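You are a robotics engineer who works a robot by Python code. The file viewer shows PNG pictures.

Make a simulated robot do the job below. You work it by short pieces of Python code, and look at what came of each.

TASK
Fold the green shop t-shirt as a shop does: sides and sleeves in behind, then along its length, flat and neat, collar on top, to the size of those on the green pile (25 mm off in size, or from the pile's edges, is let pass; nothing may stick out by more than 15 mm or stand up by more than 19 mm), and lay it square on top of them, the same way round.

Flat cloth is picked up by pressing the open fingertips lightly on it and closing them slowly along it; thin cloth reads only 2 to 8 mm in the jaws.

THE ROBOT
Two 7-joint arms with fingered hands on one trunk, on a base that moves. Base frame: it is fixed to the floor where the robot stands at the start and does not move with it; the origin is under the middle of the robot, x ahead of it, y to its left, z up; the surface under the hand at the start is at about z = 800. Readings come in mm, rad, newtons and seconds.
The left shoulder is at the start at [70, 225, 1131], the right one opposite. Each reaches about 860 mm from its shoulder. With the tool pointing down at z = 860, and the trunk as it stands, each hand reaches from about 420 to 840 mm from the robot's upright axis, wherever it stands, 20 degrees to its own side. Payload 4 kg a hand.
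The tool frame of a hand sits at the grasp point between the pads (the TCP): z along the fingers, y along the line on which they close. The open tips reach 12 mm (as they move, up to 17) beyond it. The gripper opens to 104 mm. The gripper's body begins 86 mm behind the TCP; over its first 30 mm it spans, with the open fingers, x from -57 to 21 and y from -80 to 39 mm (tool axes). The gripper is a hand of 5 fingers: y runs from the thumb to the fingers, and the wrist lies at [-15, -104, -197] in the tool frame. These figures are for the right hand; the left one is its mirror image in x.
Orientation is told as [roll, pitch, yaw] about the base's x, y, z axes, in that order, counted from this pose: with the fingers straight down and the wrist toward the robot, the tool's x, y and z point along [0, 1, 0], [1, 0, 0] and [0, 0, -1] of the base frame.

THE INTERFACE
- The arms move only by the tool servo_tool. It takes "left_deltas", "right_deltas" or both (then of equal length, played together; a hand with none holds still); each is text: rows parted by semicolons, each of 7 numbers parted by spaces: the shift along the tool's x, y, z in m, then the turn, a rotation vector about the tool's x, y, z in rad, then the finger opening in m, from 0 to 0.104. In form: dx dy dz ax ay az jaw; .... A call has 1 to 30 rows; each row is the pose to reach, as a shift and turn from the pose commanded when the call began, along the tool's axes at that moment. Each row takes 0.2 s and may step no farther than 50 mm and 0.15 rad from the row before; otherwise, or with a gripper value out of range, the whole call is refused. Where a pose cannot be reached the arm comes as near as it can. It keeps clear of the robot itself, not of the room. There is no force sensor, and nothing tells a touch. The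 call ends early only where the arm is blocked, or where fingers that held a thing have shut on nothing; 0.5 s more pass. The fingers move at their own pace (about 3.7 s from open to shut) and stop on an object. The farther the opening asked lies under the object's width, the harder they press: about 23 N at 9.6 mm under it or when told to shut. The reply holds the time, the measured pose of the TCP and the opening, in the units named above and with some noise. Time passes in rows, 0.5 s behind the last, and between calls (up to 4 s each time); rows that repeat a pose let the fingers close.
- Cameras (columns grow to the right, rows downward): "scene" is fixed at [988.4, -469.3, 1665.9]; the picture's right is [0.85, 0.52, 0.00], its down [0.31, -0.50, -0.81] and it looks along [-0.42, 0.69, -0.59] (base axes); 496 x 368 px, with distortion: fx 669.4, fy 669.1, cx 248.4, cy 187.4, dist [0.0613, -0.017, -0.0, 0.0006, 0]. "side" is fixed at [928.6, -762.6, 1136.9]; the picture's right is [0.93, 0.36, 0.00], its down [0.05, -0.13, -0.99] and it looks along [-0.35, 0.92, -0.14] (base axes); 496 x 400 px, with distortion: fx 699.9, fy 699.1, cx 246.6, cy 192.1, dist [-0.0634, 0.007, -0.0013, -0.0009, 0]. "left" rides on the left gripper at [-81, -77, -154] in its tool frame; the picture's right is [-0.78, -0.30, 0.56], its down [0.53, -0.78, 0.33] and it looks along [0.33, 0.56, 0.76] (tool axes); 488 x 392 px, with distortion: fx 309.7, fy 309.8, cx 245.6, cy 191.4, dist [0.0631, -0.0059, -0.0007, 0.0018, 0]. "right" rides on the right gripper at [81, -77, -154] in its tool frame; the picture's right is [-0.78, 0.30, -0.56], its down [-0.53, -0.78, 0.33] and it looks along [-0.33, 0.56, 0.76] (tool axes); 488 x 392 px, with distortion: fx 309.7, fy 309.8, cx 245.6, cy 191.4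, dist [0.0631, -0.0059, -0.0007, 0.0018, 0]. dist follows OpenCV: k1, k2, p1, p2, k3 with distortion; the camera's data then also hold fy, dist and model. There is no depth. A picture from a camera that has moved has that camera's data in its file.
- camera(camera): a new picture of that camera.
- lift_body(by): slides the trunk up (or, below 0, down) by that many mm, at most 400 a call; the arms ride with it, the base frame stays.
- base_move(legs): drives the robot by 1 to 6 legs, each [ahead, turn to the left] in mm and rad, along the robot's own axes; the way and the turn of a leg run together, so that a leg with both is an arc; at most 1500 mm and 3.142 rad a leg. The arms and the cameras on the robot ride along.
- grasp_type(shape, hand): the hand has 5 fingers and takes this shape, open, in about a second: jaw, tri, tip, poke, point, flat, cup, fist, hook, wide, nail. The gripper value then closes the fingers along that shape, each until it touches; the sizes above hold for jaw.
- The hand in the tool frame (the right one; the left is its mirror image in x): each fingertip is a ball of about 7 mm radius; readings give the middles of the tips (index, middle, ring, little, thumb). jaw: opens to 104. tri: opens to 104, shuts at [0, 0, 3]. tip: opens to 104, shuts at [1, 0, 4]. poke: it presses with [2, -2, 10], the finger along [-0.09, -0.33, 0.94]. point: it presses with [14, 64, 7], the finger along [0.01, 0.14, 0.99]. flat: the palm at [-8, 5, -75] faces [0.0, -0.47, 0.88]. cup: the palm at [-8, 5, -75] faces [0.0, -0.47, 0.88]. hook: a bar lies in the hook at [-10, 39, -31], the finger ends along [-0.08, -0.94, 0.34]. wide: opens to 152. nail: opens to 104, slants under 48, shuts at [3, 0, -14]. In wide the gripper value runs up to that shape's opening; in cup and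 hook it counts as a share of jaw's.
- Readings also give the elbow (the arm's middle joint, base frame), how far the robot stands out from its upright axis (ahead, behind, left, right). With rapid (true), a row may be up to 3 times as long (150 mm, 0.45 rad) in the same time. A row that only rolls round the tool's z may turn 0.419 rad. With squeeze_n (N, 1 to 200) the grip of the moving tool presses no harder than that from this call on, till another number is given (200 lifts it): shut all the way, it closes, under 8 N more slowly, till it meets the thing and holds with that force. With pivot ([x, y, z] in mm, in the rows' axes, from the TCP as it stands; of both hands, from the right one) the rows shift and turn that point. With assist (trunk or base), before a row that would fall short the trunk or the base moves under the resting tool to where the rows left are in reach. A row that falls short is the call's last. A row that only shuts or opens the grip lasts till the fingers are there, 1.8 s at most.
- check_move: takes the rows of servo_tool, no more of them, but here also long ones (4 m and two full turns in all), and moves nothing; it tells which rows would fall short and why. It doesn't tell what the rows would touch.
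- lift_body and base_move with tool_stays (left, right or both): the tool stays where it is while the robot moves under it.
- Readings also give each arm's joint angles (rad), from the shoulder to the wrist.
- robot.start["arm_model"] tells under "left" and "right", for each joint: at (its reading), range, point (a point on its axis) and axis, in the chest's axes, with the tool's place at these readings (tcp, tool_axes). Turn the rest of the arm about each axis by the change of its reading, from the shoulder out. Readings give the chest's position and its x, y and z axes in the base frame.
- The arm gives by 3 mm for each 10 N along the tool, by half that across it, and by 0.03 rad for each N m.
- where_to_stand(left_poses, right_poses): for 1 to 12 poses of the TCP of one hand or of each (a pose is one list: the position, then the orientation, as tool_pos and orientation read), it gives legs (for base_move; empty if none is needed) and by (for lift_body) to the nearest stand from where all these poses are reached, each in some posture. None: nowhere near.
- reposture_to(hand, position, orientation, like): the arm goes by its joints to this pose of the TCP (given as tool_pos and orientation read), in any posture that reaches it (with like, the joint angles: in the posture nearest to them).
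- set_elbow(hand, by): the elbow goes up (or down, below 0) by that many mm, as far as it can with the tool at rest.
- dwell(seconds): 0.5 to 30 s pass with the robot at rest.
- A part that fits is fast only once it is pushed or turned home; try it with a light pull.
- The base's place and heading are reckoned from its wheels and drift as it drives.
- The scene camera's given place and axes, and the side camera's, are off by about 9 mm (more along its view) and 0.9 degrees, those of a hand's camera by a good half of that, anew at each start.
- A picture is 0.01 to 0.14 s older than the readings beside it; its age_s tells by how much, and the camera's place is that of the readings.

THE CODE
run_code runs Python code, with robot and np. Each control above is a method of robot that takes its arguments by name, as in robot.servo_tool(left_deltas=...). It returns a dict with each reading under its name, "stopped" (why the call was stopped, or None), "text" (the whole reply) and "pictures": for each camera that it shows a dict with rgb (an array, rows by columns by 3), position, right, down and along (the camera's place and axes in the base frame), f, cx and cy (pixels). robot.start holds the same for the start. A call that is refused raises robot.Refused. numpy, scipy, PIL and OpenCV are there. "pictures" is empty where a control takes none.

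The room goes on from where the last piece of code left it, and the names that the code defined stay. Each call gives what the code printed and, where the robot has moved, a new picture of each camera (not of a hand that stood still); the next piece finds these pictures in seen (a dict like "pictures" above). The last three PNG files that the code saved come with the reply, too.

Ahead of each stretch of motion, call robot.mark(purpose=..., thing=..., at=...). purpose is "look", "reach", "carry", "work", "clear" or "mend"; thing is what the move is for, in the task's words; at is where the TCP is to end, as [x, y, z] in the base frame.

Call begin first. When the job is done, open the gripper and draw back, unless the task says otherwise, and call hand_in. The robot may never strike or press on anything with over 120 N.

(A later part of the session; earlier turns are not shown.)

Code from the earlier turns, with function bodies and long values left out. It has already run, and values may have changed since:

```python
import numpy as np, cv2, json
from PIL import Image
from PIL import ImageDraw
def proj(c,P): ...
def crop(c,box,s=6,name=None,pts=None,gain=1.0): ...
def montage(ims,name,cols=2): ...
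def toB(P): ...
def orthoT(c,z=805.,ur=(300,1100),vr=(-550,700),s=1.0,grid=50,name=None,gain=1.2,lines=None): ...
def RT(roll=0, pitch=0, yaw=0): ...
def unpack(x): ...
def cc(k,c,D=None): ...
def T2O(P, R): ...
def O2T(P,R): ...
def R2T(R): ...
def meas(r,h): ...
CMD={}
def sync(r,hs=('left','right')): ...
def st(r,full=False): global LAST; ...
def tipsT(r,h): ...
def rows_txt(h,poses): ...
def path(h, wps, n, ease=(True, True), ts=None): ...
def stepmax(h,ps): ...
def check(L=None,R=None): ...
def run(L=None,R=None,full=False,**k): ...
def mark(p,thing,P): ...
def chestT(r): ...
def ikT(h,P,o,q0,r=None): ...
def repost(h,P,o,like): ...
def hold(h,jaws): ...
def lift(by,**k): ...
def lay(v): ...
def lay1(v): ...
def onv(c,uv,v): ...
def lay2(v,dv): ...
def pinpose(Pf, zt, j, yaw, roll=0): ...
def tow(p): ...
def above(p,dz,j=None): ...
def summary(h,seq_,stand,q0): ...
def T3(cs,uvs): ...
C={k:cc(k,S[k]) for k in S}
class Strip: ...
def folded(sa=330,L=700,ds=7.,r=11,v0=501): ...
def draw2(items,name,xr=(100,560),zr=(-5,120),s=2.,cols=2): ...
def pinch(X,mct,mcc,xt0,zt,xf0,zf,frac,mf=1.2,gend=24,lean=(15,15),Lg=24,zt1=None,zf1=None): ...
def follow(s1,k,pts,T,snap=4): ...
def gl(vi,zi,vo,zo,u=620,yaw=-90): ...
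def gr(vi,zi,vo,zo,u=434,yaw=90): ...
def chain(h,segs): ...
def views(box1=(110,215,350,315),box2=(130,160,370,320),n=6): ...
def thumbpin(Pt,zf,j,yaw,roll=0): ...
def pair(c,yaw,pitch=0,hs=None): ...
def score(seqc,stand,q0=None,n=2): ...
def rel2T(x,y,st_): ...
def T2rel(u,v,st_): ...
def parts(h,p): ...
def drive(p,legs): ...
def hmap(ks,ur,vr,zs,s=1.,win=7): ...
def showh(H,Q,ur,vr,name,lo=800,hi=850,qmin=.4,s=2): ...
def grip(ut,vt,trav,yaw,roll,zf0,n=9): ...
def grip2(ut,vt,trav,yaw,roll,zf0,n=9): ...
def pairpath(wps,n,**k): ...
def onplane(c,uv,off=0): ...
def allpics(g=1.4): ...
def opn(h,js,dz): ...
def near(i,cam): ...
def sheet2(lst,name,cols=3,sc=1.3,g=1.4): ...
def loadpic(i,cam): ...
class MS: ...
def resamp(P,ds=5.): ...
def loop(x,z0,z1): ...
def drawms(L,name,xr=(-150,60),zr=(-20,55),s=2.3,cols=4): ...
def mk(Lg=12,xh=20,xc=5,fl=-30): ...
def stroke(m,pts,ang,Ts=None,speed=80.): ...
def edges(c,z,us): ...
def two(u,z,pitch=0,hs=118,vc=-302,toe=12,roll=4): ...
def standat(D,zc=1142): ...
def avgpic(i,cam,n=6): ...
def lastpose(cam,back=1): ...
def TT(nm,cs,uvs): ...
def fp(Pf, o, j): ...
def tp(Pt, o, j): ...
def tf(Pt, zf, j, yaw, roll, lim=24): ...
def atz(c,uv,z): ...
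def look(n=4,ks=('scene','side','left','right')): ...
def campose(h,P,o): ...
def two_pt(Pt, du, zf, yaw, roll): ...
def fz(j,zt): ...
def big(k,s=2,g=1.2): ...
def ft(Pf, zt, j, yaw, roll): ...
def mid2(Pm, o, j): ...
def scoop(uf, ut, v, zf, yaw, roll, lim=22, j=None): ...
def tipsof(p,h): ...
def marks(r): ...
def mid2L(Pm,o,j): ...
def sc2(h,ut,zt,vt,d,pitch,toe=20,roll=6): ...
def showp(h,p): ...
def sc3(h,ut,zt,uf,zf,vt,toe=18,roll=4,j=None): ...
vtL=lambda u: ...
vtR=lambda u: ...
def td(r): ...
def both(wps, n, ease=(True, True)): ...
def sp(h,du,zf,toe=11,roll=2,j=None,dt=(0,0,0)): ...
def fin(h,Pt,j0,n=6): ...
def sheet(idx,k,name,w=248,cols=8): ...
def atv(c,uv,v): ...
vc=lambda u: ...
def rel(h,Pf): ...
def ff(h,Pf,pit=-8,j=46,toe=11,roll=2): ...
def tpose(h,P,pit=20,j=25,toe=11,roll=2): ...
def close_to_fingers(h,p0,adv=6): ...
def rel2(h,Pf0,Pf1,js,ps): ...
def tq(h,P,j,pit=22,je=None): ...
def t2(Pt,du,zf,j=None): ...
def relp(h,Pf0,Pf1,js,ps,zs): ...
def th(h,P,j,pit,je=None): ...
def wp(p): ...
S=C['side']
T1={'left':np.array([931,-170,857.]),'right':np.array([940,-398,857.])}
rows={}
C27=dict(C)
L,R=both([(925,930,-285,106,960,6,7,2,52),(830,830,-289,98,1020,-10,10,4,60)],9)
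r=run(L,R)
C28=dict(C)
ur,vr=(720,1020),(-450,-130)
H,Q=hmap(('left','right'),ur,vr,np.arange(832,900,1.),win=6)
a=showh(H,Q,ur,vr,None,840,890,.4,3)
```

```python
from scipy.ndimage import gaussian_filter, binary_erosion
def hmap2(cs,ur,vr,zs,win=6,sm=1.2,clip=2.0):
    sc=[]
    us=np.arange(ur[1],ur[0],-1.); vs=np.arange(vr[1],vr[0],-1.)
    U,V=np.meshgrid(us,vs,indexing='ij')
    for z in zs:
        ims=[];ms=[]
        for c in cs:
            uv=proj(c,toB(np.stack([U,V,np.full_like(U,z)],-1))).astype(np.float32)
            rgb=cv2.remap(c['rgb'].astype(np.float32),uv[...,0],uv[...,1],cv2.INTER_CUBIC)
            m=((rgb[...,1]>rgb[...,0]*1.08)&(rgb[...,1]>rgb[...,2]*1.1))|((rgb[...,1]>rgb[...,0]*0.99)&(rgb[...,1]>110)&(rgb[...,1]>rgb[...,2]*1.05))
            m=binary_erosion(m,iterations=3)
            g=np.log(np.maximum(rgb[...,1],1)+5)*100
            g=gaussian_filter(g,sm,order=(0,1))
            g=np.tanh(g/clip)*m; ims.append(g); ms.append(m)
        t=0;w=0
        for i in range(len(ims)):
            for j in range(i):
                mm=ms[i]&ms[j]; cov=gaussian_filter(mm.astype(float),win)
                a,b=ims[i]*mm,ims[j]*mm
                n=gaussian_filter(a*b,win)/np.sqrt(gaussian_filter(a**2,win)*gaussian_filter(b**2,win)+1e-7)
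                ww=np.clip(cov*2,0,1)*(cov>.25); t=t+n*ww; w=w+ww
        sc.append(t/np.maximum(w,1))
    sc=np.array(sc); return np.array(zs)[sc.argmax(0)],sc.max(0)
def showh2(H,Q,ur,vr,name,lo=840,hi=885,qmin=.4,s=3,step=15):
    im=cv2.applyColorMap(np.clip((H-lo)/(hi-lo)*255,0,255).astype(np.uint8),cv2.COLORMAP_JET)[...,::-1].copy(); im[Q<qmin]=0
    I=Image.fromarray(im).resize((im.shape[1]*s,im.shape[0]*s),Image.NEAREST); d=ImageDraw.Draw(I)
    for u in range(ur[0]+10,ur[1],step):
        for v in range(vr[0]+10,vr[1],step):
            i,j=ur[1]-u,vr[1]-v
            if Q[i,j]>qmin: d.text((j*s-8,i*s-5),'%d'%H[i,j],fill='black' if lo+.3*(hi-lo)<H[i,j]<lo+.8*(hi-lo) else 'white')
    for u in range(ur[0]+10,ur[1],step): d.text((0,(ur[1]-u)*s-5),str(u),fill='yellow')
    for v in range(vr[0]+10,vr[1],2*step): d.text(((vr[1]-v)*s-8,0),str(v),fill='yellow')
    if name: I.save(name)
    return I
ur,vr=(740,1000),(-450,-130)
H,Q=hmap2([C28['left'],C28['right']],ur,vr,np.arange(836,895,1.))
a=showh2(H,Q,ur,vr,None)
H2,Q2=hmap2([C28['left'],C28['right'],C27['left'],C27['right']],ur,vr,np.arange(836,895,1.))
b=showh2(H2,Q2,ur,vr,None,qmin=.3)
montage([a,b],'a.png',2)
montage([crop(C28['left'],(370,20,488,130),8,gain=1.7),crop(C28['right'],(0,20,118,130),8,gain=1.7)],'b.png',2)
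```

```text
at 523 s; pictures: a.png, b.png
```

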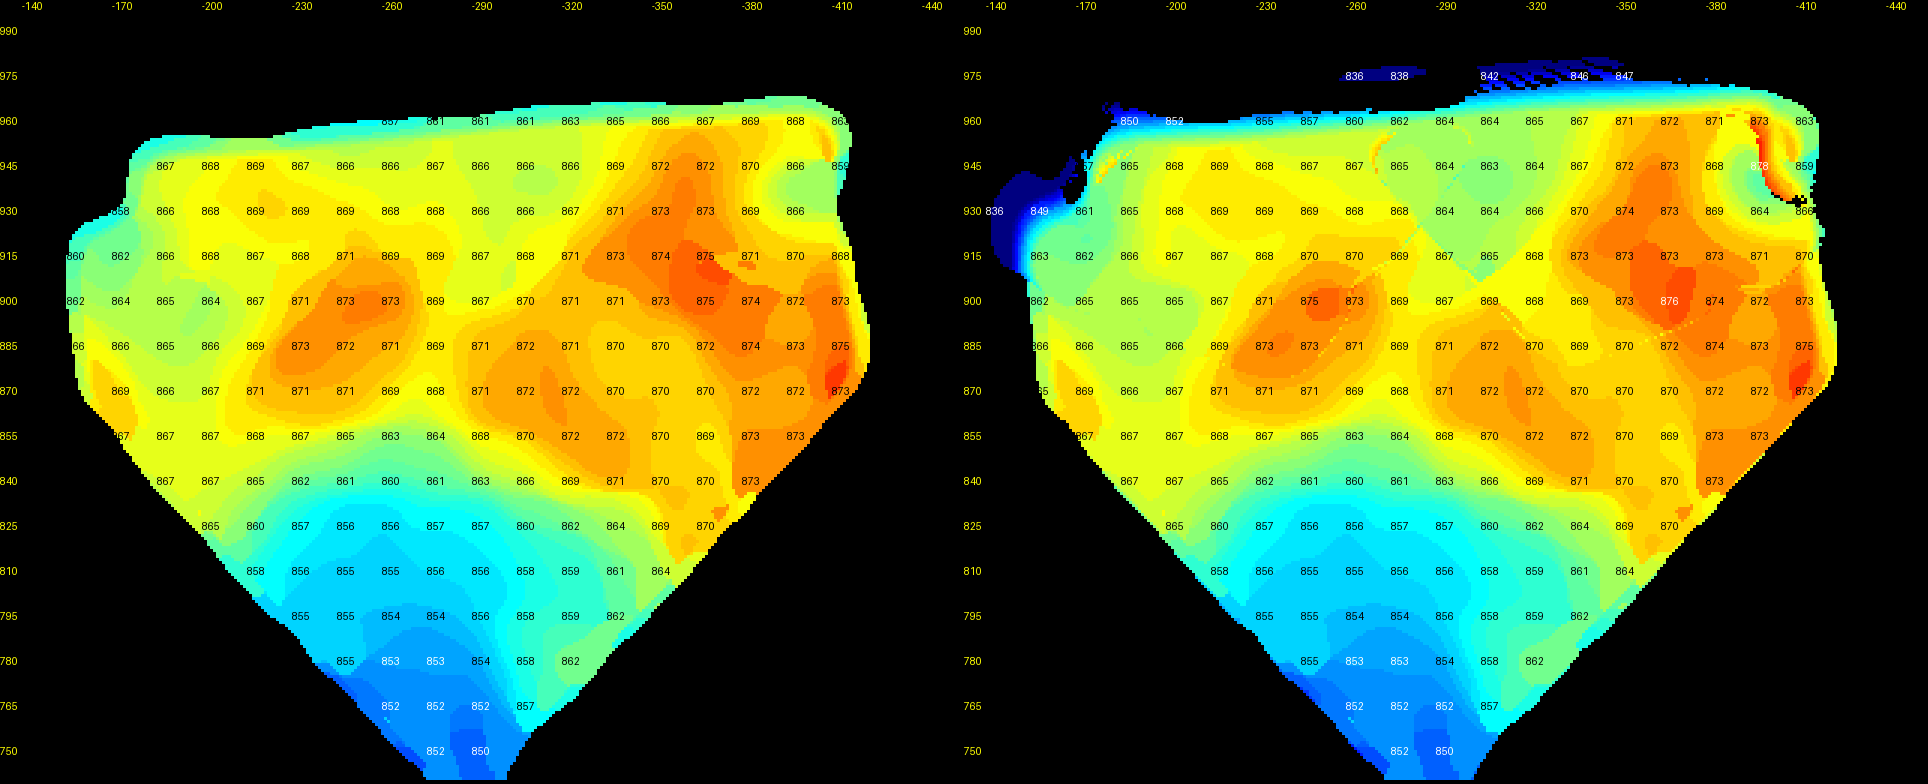

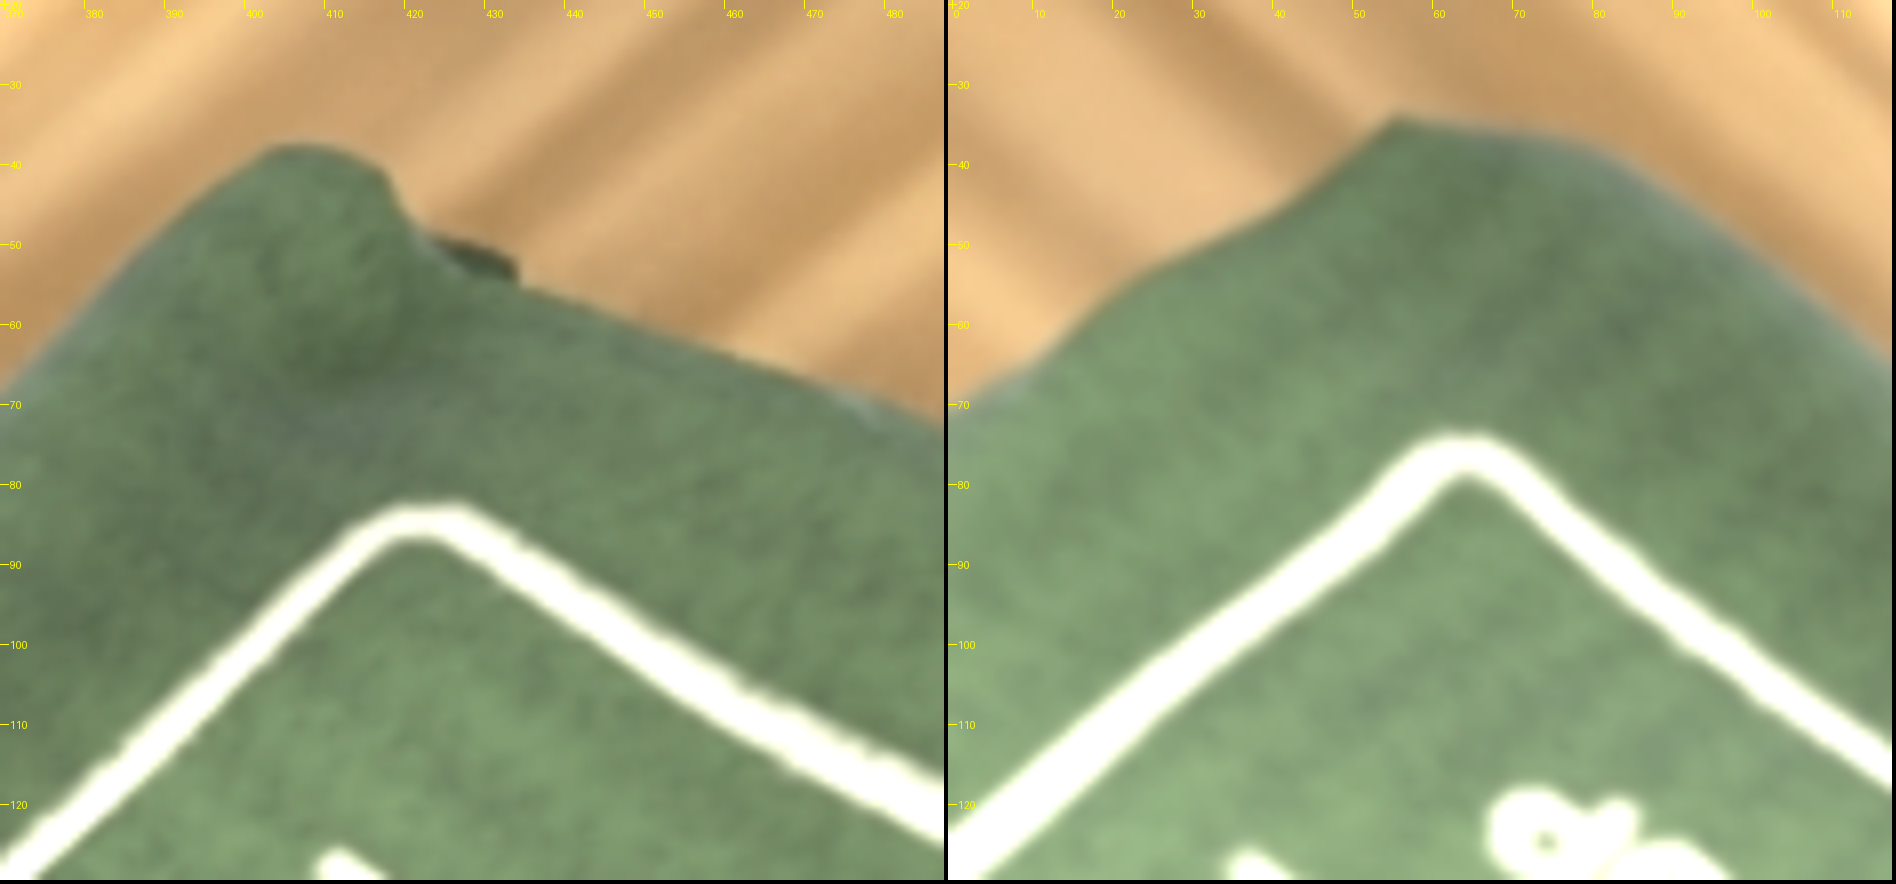

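```python
mark('work','pat the green t-shirt flat',(850,-365,900))
r=robot.grasp_type(shape='flat',hand='left')
r=robot.grasp_type(shape='flat',hand='right')
st(r)
for h in('left','right'): print(h,r[h+'_fingertips'])
print(r['text'][:1500])
look(2)
montage([big('left',2),big('right',2)],'b.png',2)
big('side',2).save('a.png')
```

```text
t 524.7 stopped None chest [ 192.  -198.9 1137. ] hd -6.4
  left [ 831.9 -190.9 1018.8] [ -4.2  -9.8 -10. ] gap 95.8 meas-cmd [ 1.9  0.1 -1.2] q [ 1.69  0.45 -1.47  1.39  1.32 -1.39  0.92]
  right [ 832.1 -387.1 1019.2] [  3.8 -10.1   9.9] gap 95.8 meas-cmd [ 2.1 -0.1 -0.8] q [ 1.51  0.44 -1.14  1.26  1.22 -1.48  0.49]
left [[-11.9, 95.8, -24.7], [11.0, 105.9, -19.2], [32.6, 97.9, -24.0], [55.5, 75.1, -36.1], [-39.3, 57.6, -47.0]]
right [[10.9, 91.9, -19.9], [-9.9, 100.9, -12.7], [-32.1, 95.4, -21.6], [-54.0, 71.7, -32.2], [44.7, 55.0, -46.9]]
t: 524.7
left_tool_pos: [856.4, -47.5, 1018.8]
left_orientation: [-0.073, 0.171, -0.007]
left_finger_gap: 95.8
left_shape: flat
left_fingertips: [[-11.9, 95.8, -24.7], [11.0, 105.9, -19.2], [32.6, 97.9, -24.0], [55.5, 75.1, -36.1], [-39.3, 57.6, -47.0]]
left_joint angles: [1.689, 0.452, -1.468, 1.389, 1.319, -1.393, 0.922]
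left_elbow: [581.0, 208.0, 1175.0]
right_tool_pos: [889.3, -240.9, 1019.2]
right_orientation: [0.066, 0.176, 0.34]
right_finger_gap: 95.8
right_shape: flat
right_fingertips: [[10.9, 91.9, -19.9], [-9.9, 100.9, -12.7], [-32.1, 95.4, -21.6], [-54.0, 71.7, -32.2], [44.7, 55.0, -46.9]]
right_joint angles: [1.506, 0.44, -1.143, 1.257, 1.216, -1.484, 0.487]
right_elbow: [621.0, -491.0, 1125.0]
trunk travel left (down, up): [-633.0, 307.0]
robot x, y, heading: [226.9, -161.2, 0.049]
stands out: [770.0, 270.0, 420.0, 430.0]
chest position: [226.8, -162.1, 1137.0]
chest axes: [[0.9986, 0.0528, -0.0002], [-0.0528, 0.9986, 0.0], [0.0002, 0.0, 1.0]]
at 525 s; pictures: scene, right, left, side, b.png, a.png
```

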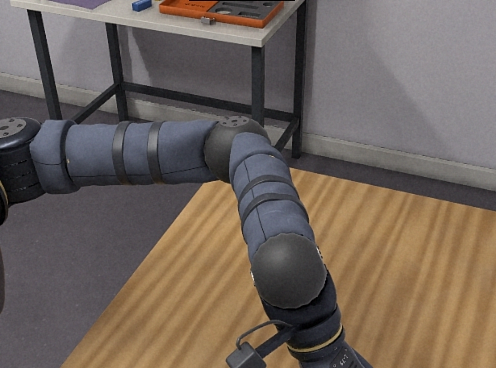

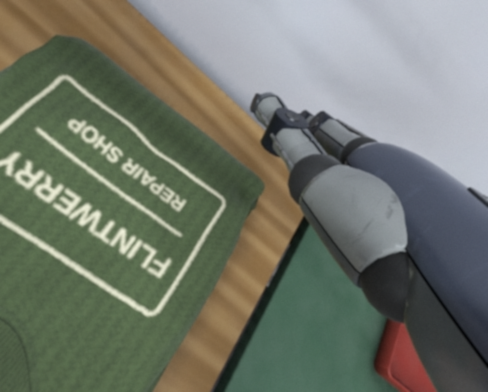

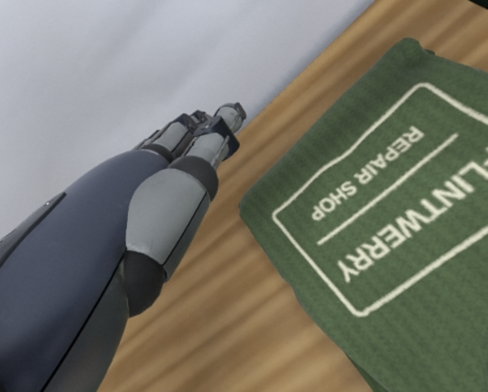

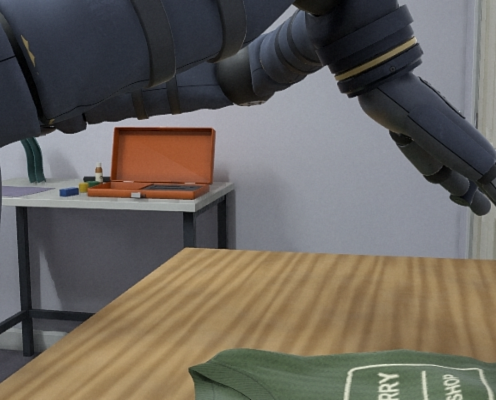

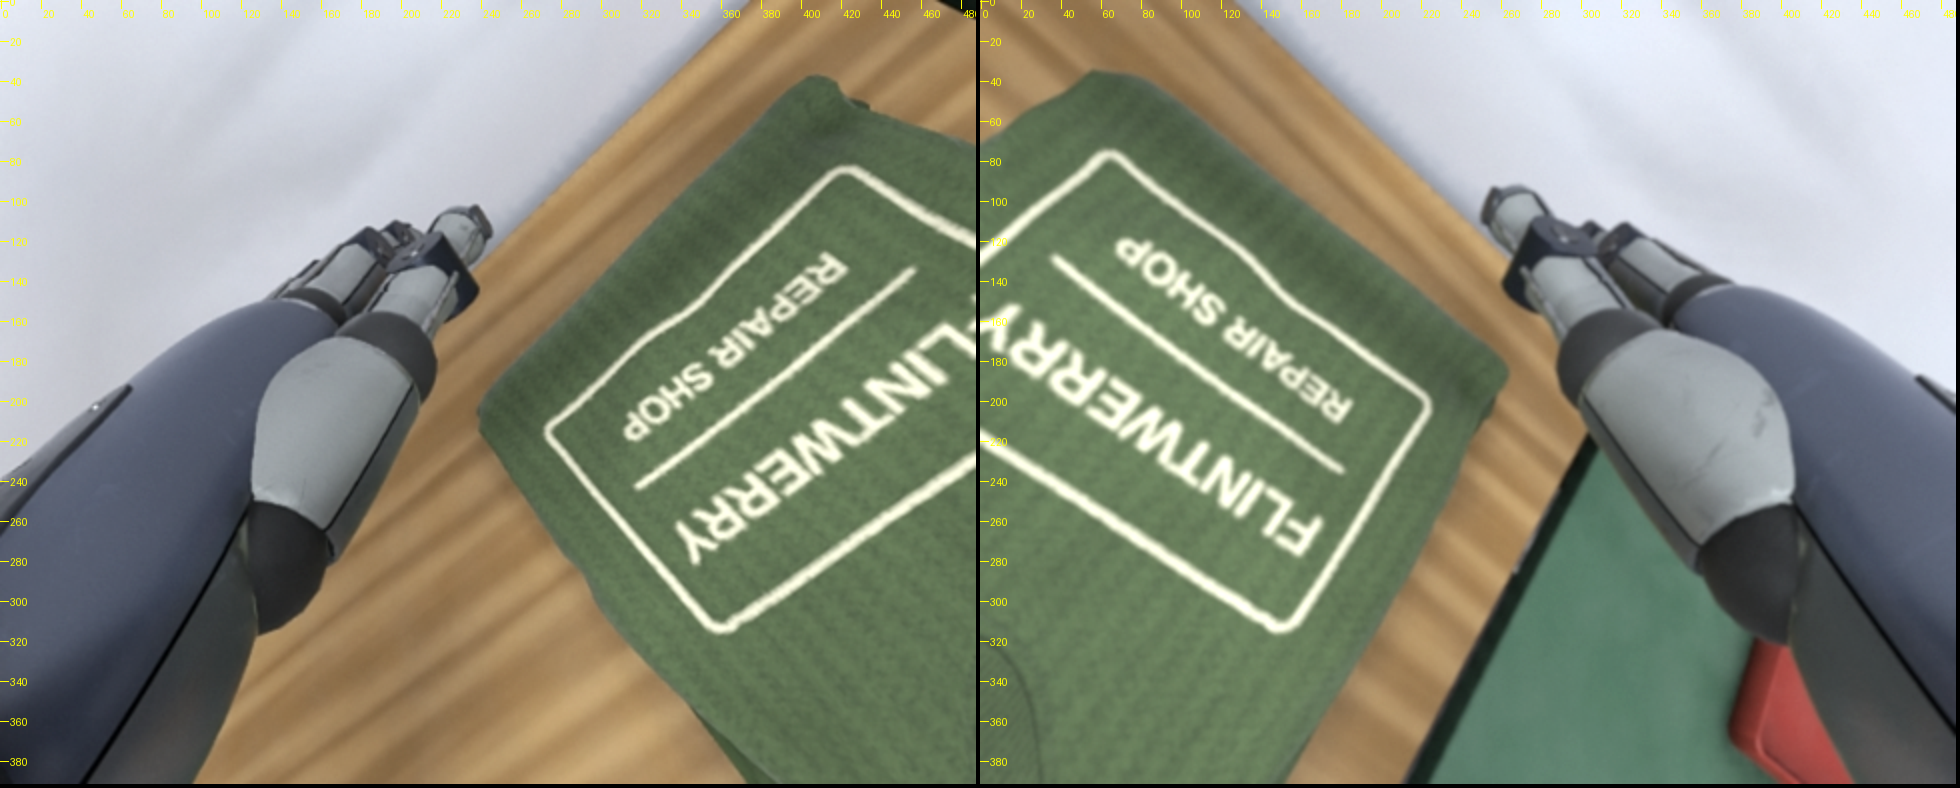

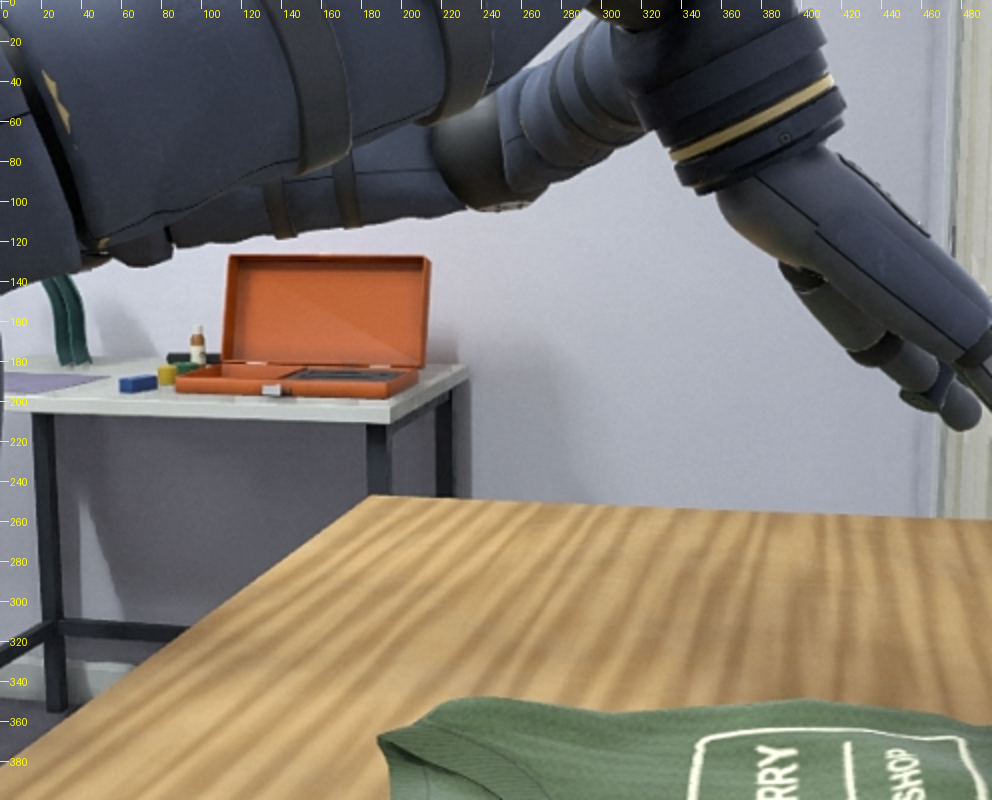

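```python
FT={'left':np.array([[-11.9,95.8,-24.7],[11.0,105.9,-19.2],[32.6,97.9,-24.0],[55.5,75.1,-36.1],[-39.3,57.6,-47.0],[8,5,-75],[-81,-77,-154],[15,-104,-197]])}
FT['right']=FT['left']*[-1,1,1]
def fl(h,P,pit=28,yaw=17,roll=0):
    R_=RT(roll,pit,yaw); return (np.array(P,float)-R_@FT[h][1],R_,104.)
def showf(h,p): print(h,p[0].round(),dict(zip('idx mid ring lit th palm cam wrist'.split(),(p[0]+FT[h]@p[1].T).round().astype(int).tolist())))
PM={'left':np.array([940,-230,856.]),'right':np.array([948,-346,856.])}; YF={'left':-16,'right':19}
rows={}
for h in PM:
    CMD[h][2]=104.
    a=fl(h,PM[h]+[0,0,55],24,YF[h]); b=fl(h,PM[h]+[0,0,28],28,YF[h]); c=fl(h,PM[h],28,YF[h])
    A=path(h,[wp(a),wp(b)],9,(True,False))
    rows[h]=A+[fl(h,PM[h]+[0,0,z],28,YF[h]) for z in(19,12,6,2,0,0,0)]
    showf(h,c)
check(rows['left'],rows['right'])
```

```text
left [ 856. -217.  789.] {'idx': [923, -249, 856], 'mid': [940, -230, 856], 'ring': [937, -207, 856], 'lit': [918, -178, 856], 'th': [873, -263, 858], 'palm': [828, -201, 858], 'cam': [699, -256, 889], 'wrist': [683, -152, 914]}
right [ 865. -363.  789.] {'idx': [930, -328, 856], 'mid': [948, -346, 856], 'ring': [946, -369, 856], 'lit': [929, -400, 856], 'th': [879, -317, 858], 'palm': [838, -381, 858], 'cam': [706, -332, 889], 'wrist': [695, -437, 914]}
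left 16 rows, max step 31.7 mm 0.103 rad
right 16 rows, max step 32.0 mm 0.105 rad
every row is in reach
left fingertips at the last pose, as now bent (base frame): [[957.0, -90.0, 856.0], [971.0, -68.0, 855.0], [964.0, -45.0, 856.0], [941.0, -21.0, 856.0], [909.0, -112.0, 857.0]]
right fingertips at the last pose, as now bent (base frame): [[976.0, -167.0, 849.0], [995.0, -181.0, 847.0], [999.0, -204.0, 852.0], [986.0, -236.0, 850.0], [920.0, -159.0, 856.0]]
at 525 s; pictures: scene, side
```

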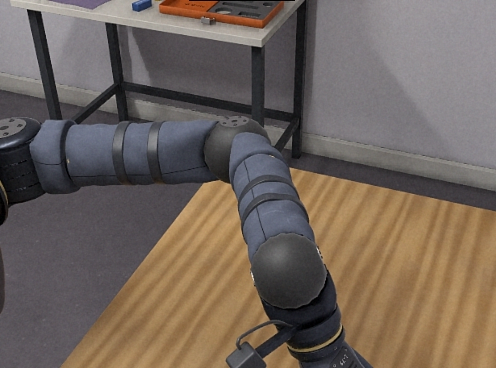

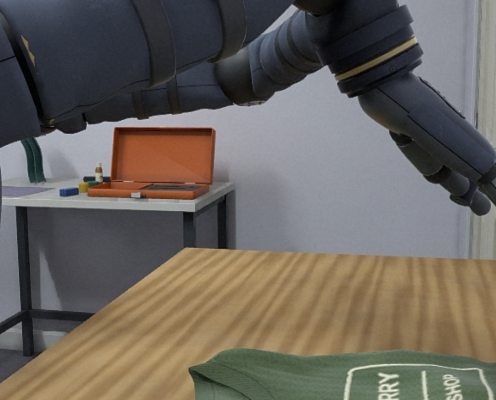

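```python
mark('work','pat the green t-shirt flat',rows['right'][-1][0])
r=run(rows['left'][:9],rows['right'][:9])
for h in PM: print(h,tipsT(r,h).round(1).tolist(), r[h+'_elbow'])
look(2)
montage([big('left',2),big('right',2)],'b.png',2)
big('side',2).save('a.png')
```

```text
t 527.0 stopped None chest [ 192.2 -198.9 1137.5] hd -6.4
  left [ 856.8 -217.9  815.5] [  0.1  28.  -16.3] gap 95.8 meas-cmd [ 1.1 -0.6 -1.8] q [ 1.2   0.51 -1.68  1.61  0.01 -0.94  1.59]
  right [ 866.1 -363.4  815.6] [ 0.  28.1 19.2] gap 0.0 meas-cmd [ 1.6 -0.3 -1.7] q [ 0.89  0.57 -1.14  1.48  0.35 -0.52  0.75]
left [[923.5, -249.9, 882.3], [941.0, -231.1, 882.2], [938.1, -207.8, 882.7], [919.6, -180.0, 882.4], [871.9, -265.3, 883.4]] [554.0, 224.0, 1028.0]
right [[931.8, -327.1, 881.8], [949.2, -345.3, 882.4], [947.6, -369.9, 883.3], [931.5, -398.7, 883.1], [878.9, -314.9, 883.4]] [545.0, -534.0, 963.0]
at 527 s; pictures: scene, right, left, side, b.png, a.png
```

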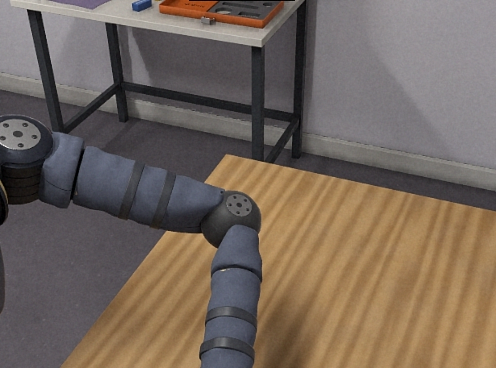

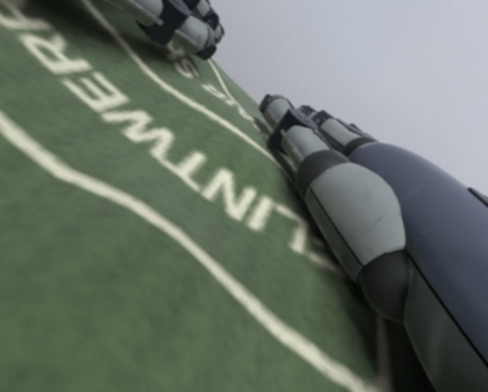

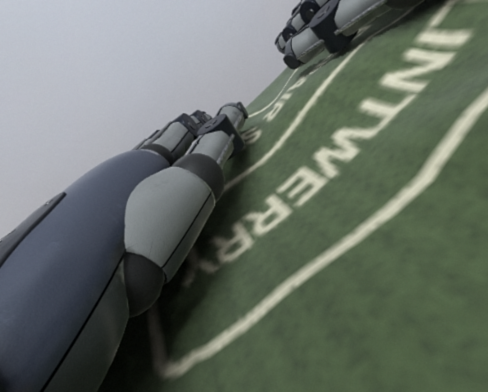

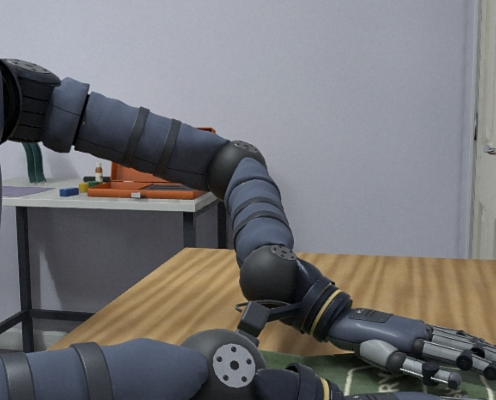

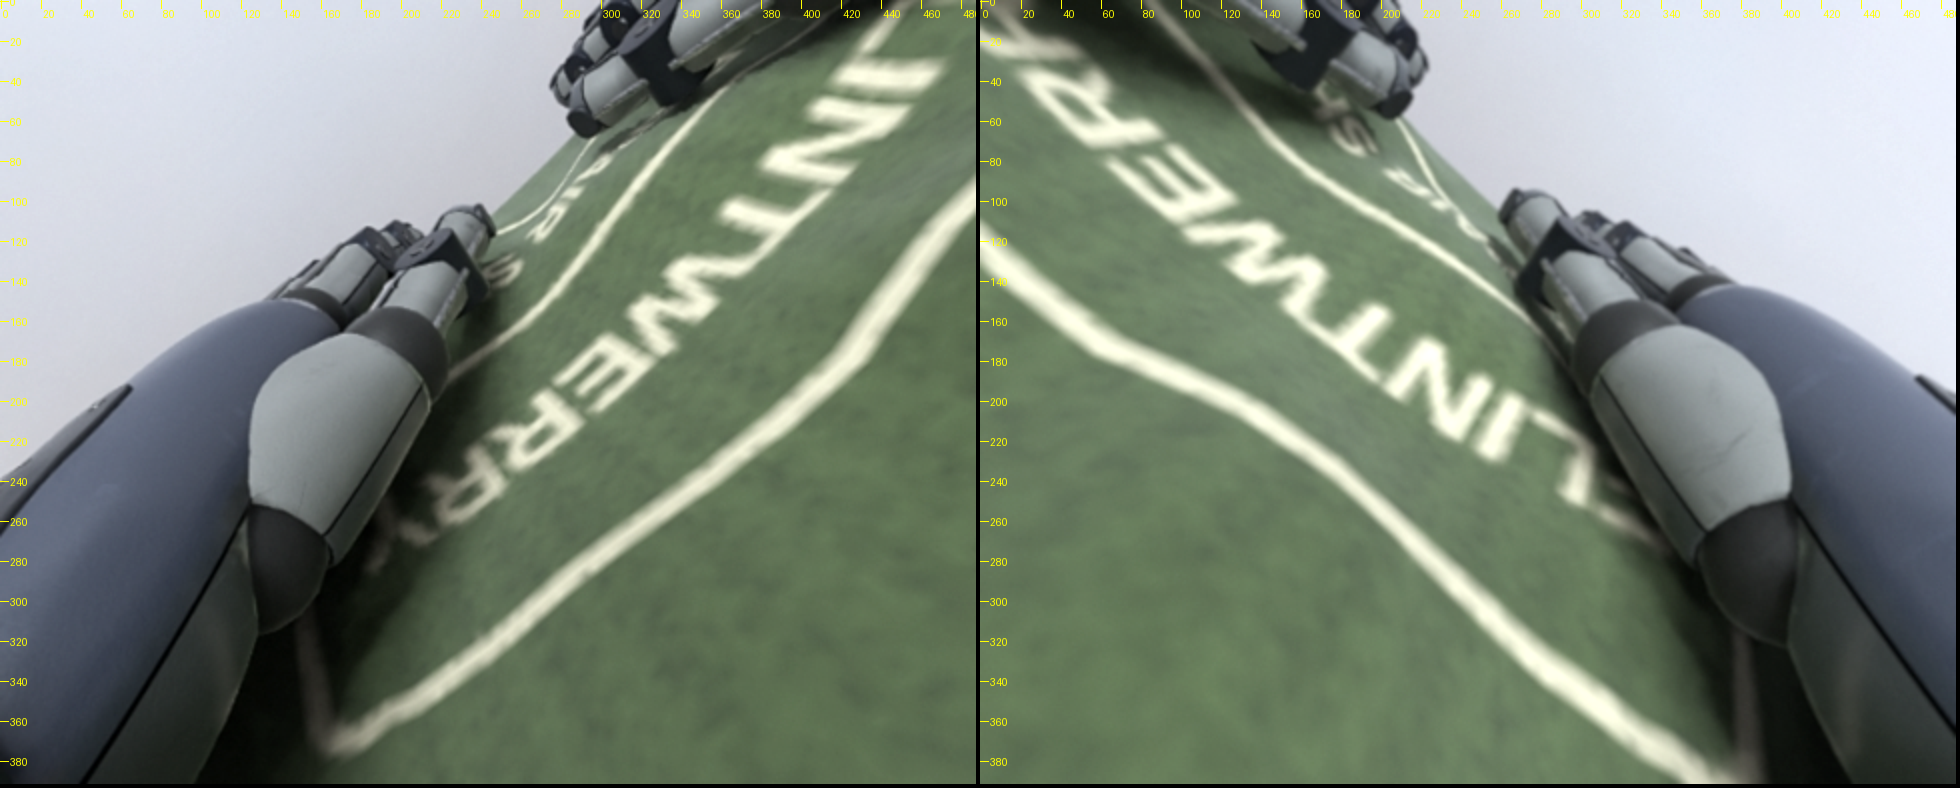

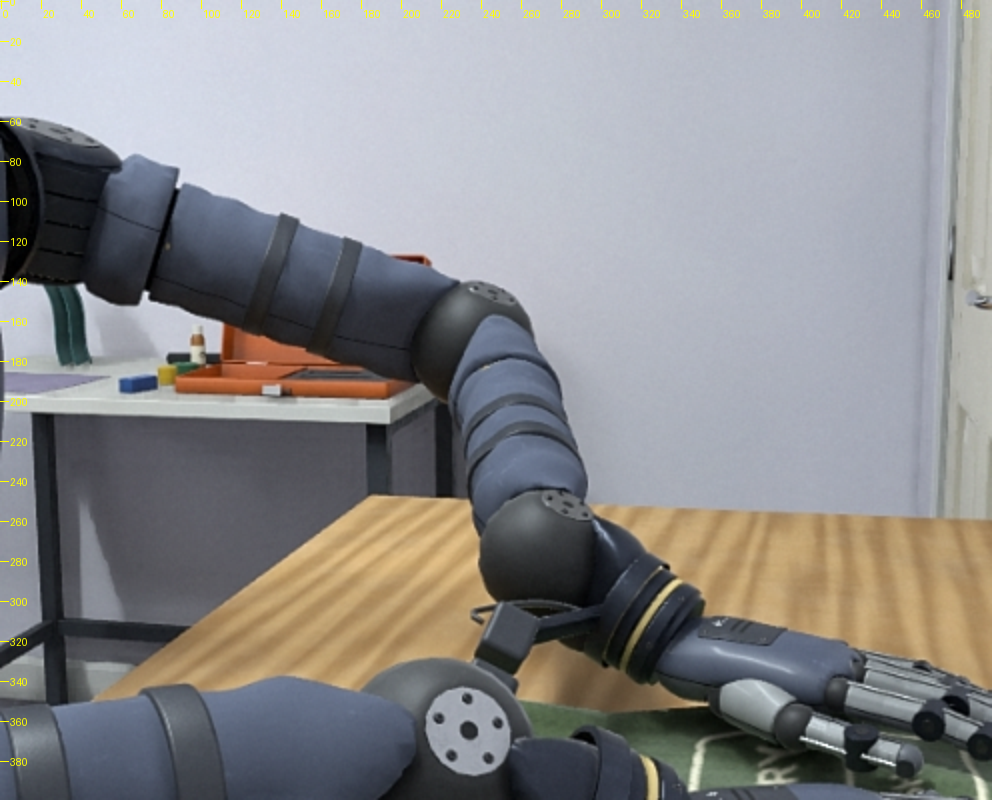

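```python
rows={h:[fl(h,PM[h]+[0,0,z],28,YF[h]) for z in(21,14,8,4,1.5,1.5,1.5)] for h in PM}
r=run(rows['left'],rows['right'])
for h in PM: print(h,tipsT(r,h).round(1).tolist(), r[h+'_elbow'])
look(2)
montage([big('left',2),big('right',2)],'b.png',2)
big('side',2).save('a.png')
```

```text
t 528.5 stopped None chest [ 190.8 -198.7 1137.5] hd -6.4
  left [ 856.8 -217.7  792. ] [ -0.1  28.1 -16.1] gap 95.8 meas-cmd [ 1.1 -0.4  1.2] q [ 1.15  0.49 -1.67  1.55 -0.05 -0.91  1.61]
  right [ 866.1 -362.6  793.6] [ 0.1 28.3 19.2] gap 0.0 meas-cmd [1.6 0.5 2.8] q [ 0.85  0.55 -1.13  1.42  0.31 -0.47  0.75]
left [[923.6, -249.3, 858.9], [941.0, -230.6, 858.8], [938.1, -207.2, 859.2], [919.5, -179.5, 858.8], [872.0, -265.1, 860.4]] [550.0, 218.0, 1013.0]
right [[931.6, -326.5, 860.1], [949.0, -344.2, 860.9], [947.5, -369.2, 861.5], [931.3, -398.1, 861.2], [878.7, -314.2, 861.6]] [541.0, -527.0, 951.0]
at 529 s; pictures: scene, right, left, side, b.png, a.png
```

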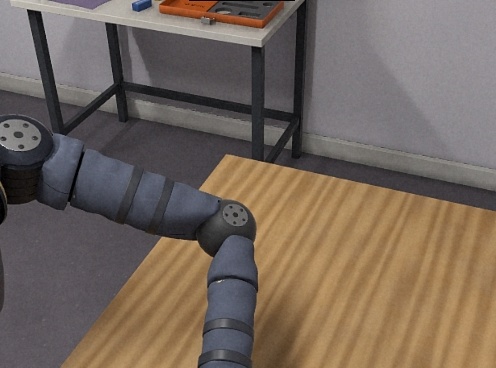

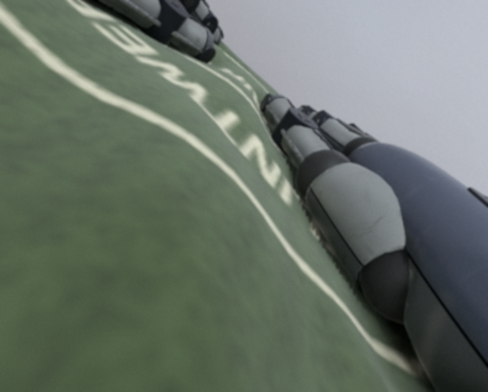

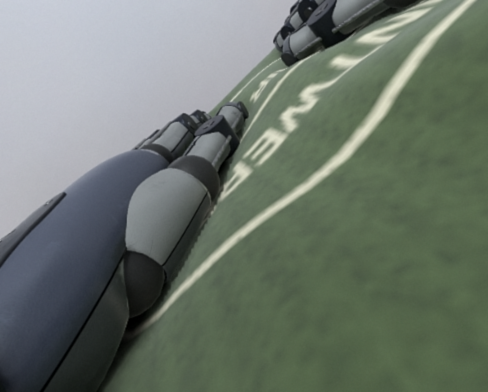

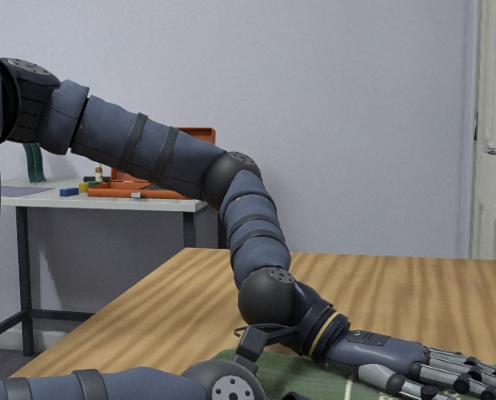

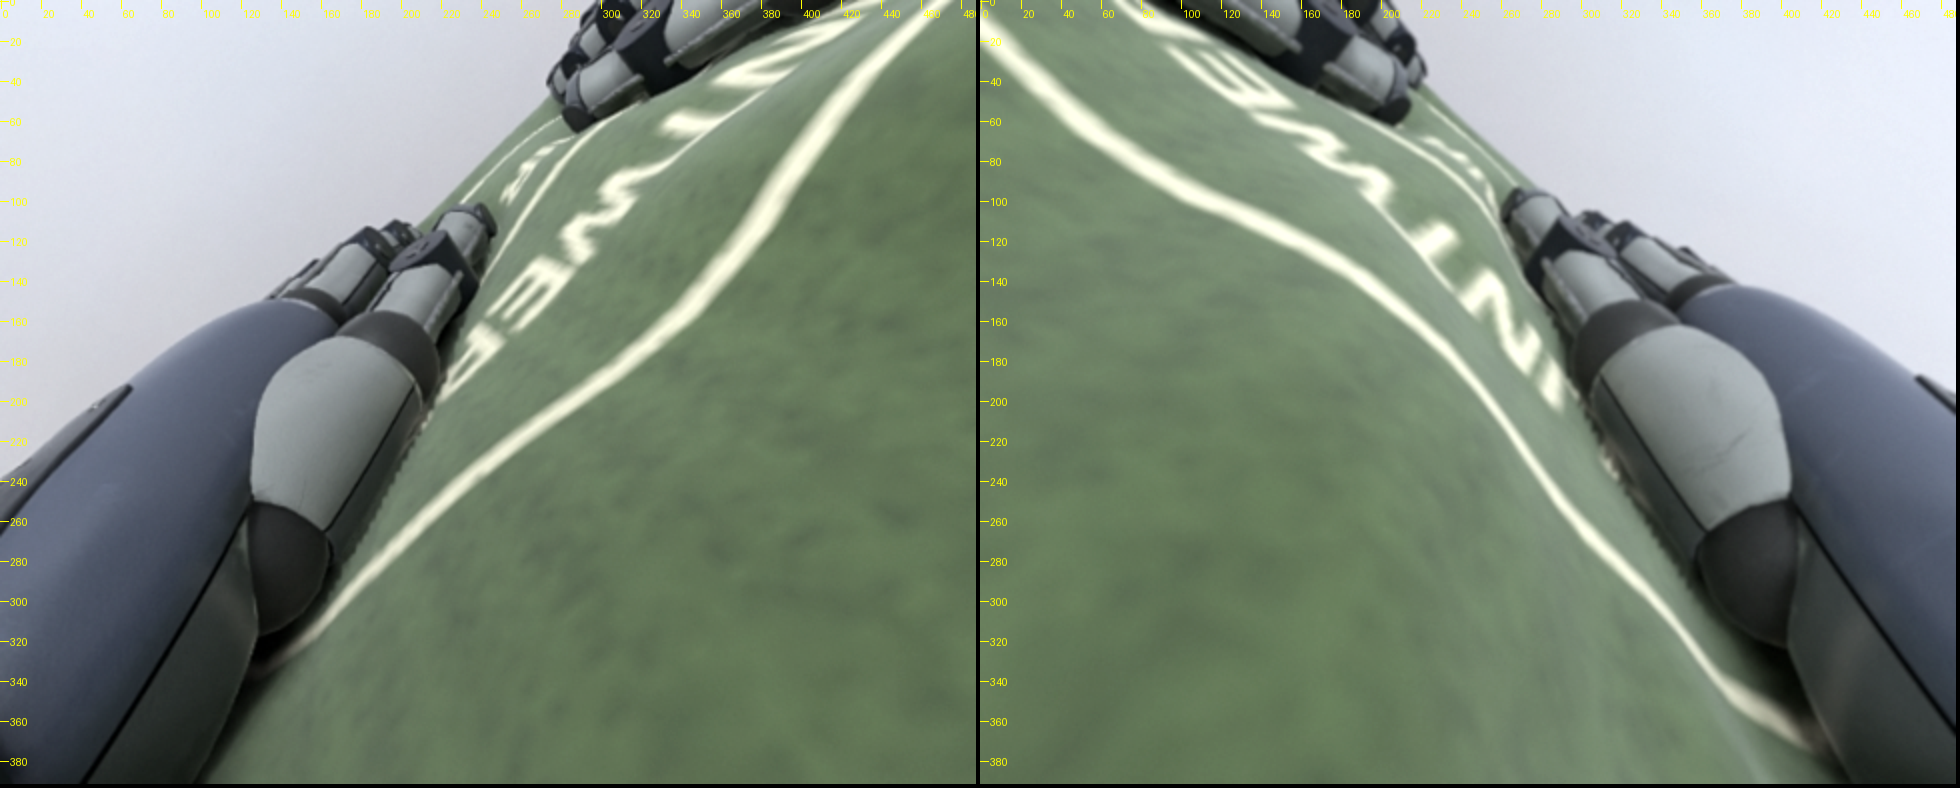

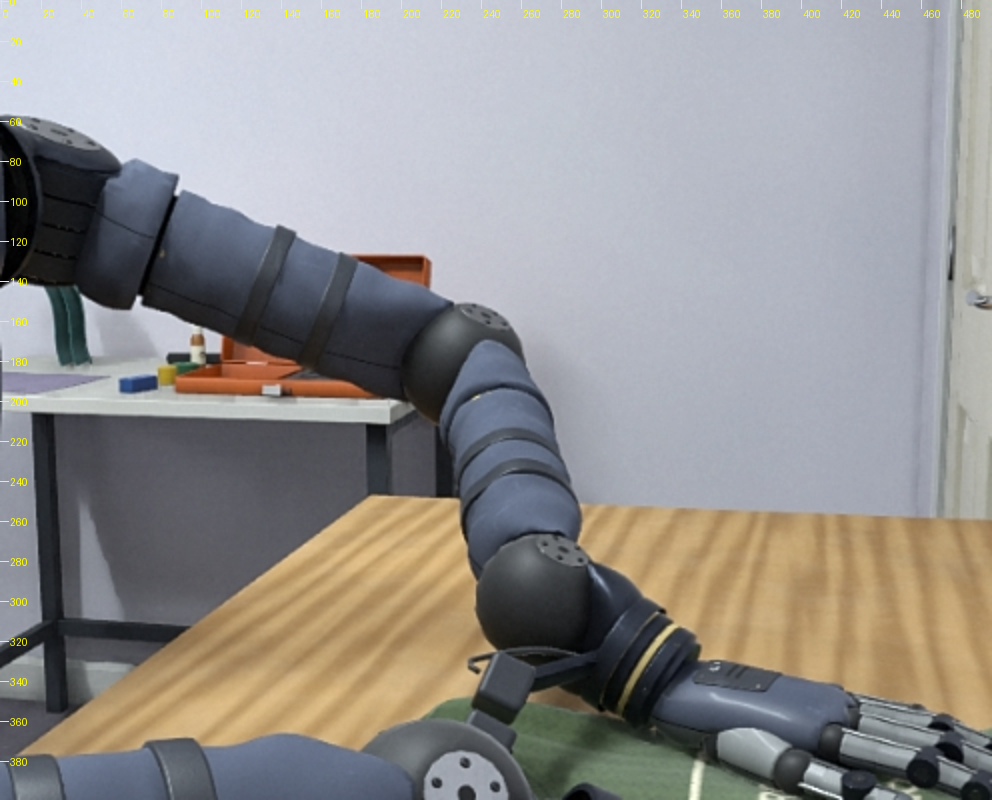

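```python
rows={}
for h,s in(('left',-1),('right',1)):
    a=fl(h,PM[h]+[0,0,22],28,YF[h]); b=fl(h,PM[h]+[-5,0,60],20,YF[h])
    rows[h]=path(h,[wp(a),wp(b),((790,-291-s*98,1030),(4*s,-10,10*s),104)],13)
check(rows['left'],rows['right'])
mark('clear','green t-shirt',rows['right'][-1][0])
r=run(rows['left'],rows['right'])
look(6); C29=dict(C)
montage([big('left',2),big('right',2)],'b.png',2)
ur,vr=(680,1000),(-450,-130)
H,Q=hmap2([C['left'],C['right']],ur,vr,np.arange(836,895,1.))
a=showh2(H,Q,ur,vr,None)
montage([a,crop(C['side'],(170,280,490,400),3,gain=1.3)],'a.png',2)
montage([orthoT(C[k],862,(620,1000),(-450,-130),3,gain=1.5) for k in('left','right')],'c.png',2)
```

```text
left 13 rows, max step 24.6 mm 0.086 rad
right 13 rows, max step 24.9 mm 0.087 rad
every row is in reach
left fingertips at the last pose, as now bent (base frame): [[916.0, -67.0, 1038.0], [925.0, -45.0, 1029.0], [918.0, -23.0, 1035.0], [897.0, -1.0, 1048.0], [882.0, -95.0, 1069.0]]
right fingertips at the last pose, as now bent (base frame): [[939.0, -206.0, 1037.0], [955.0, -224.0, 1030.0], [956.0, -248.0, 1033.0], [945.0, -276.0, 1048.0], [898.0, -192.0, 1068.0]]
t 531.8 stopped None chest [ 191.9 -199.  1137. ] hd -6.4
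  left [ 791.7 -193.  1029.5] [ -4.1 -10.2 -10.2] gap 0.0 meas-cmd [ 1.7 -0.  -0.5] q [ 1.71  0.5  -1.46  1.55  1.33 -1.45  1.03]
  right [ 792.  -389.1 1029.7] [ 3.9 -9.8  9.9] gap 0.0 meas-cmd [ 2.  -0.1 -0.3] q [ 1.51  0.54 -1.16  1.46  1.26 -1.52  0.6 ]
at 532 s; pictures: scene, right, left, side, b.png, a.png, c.png
```

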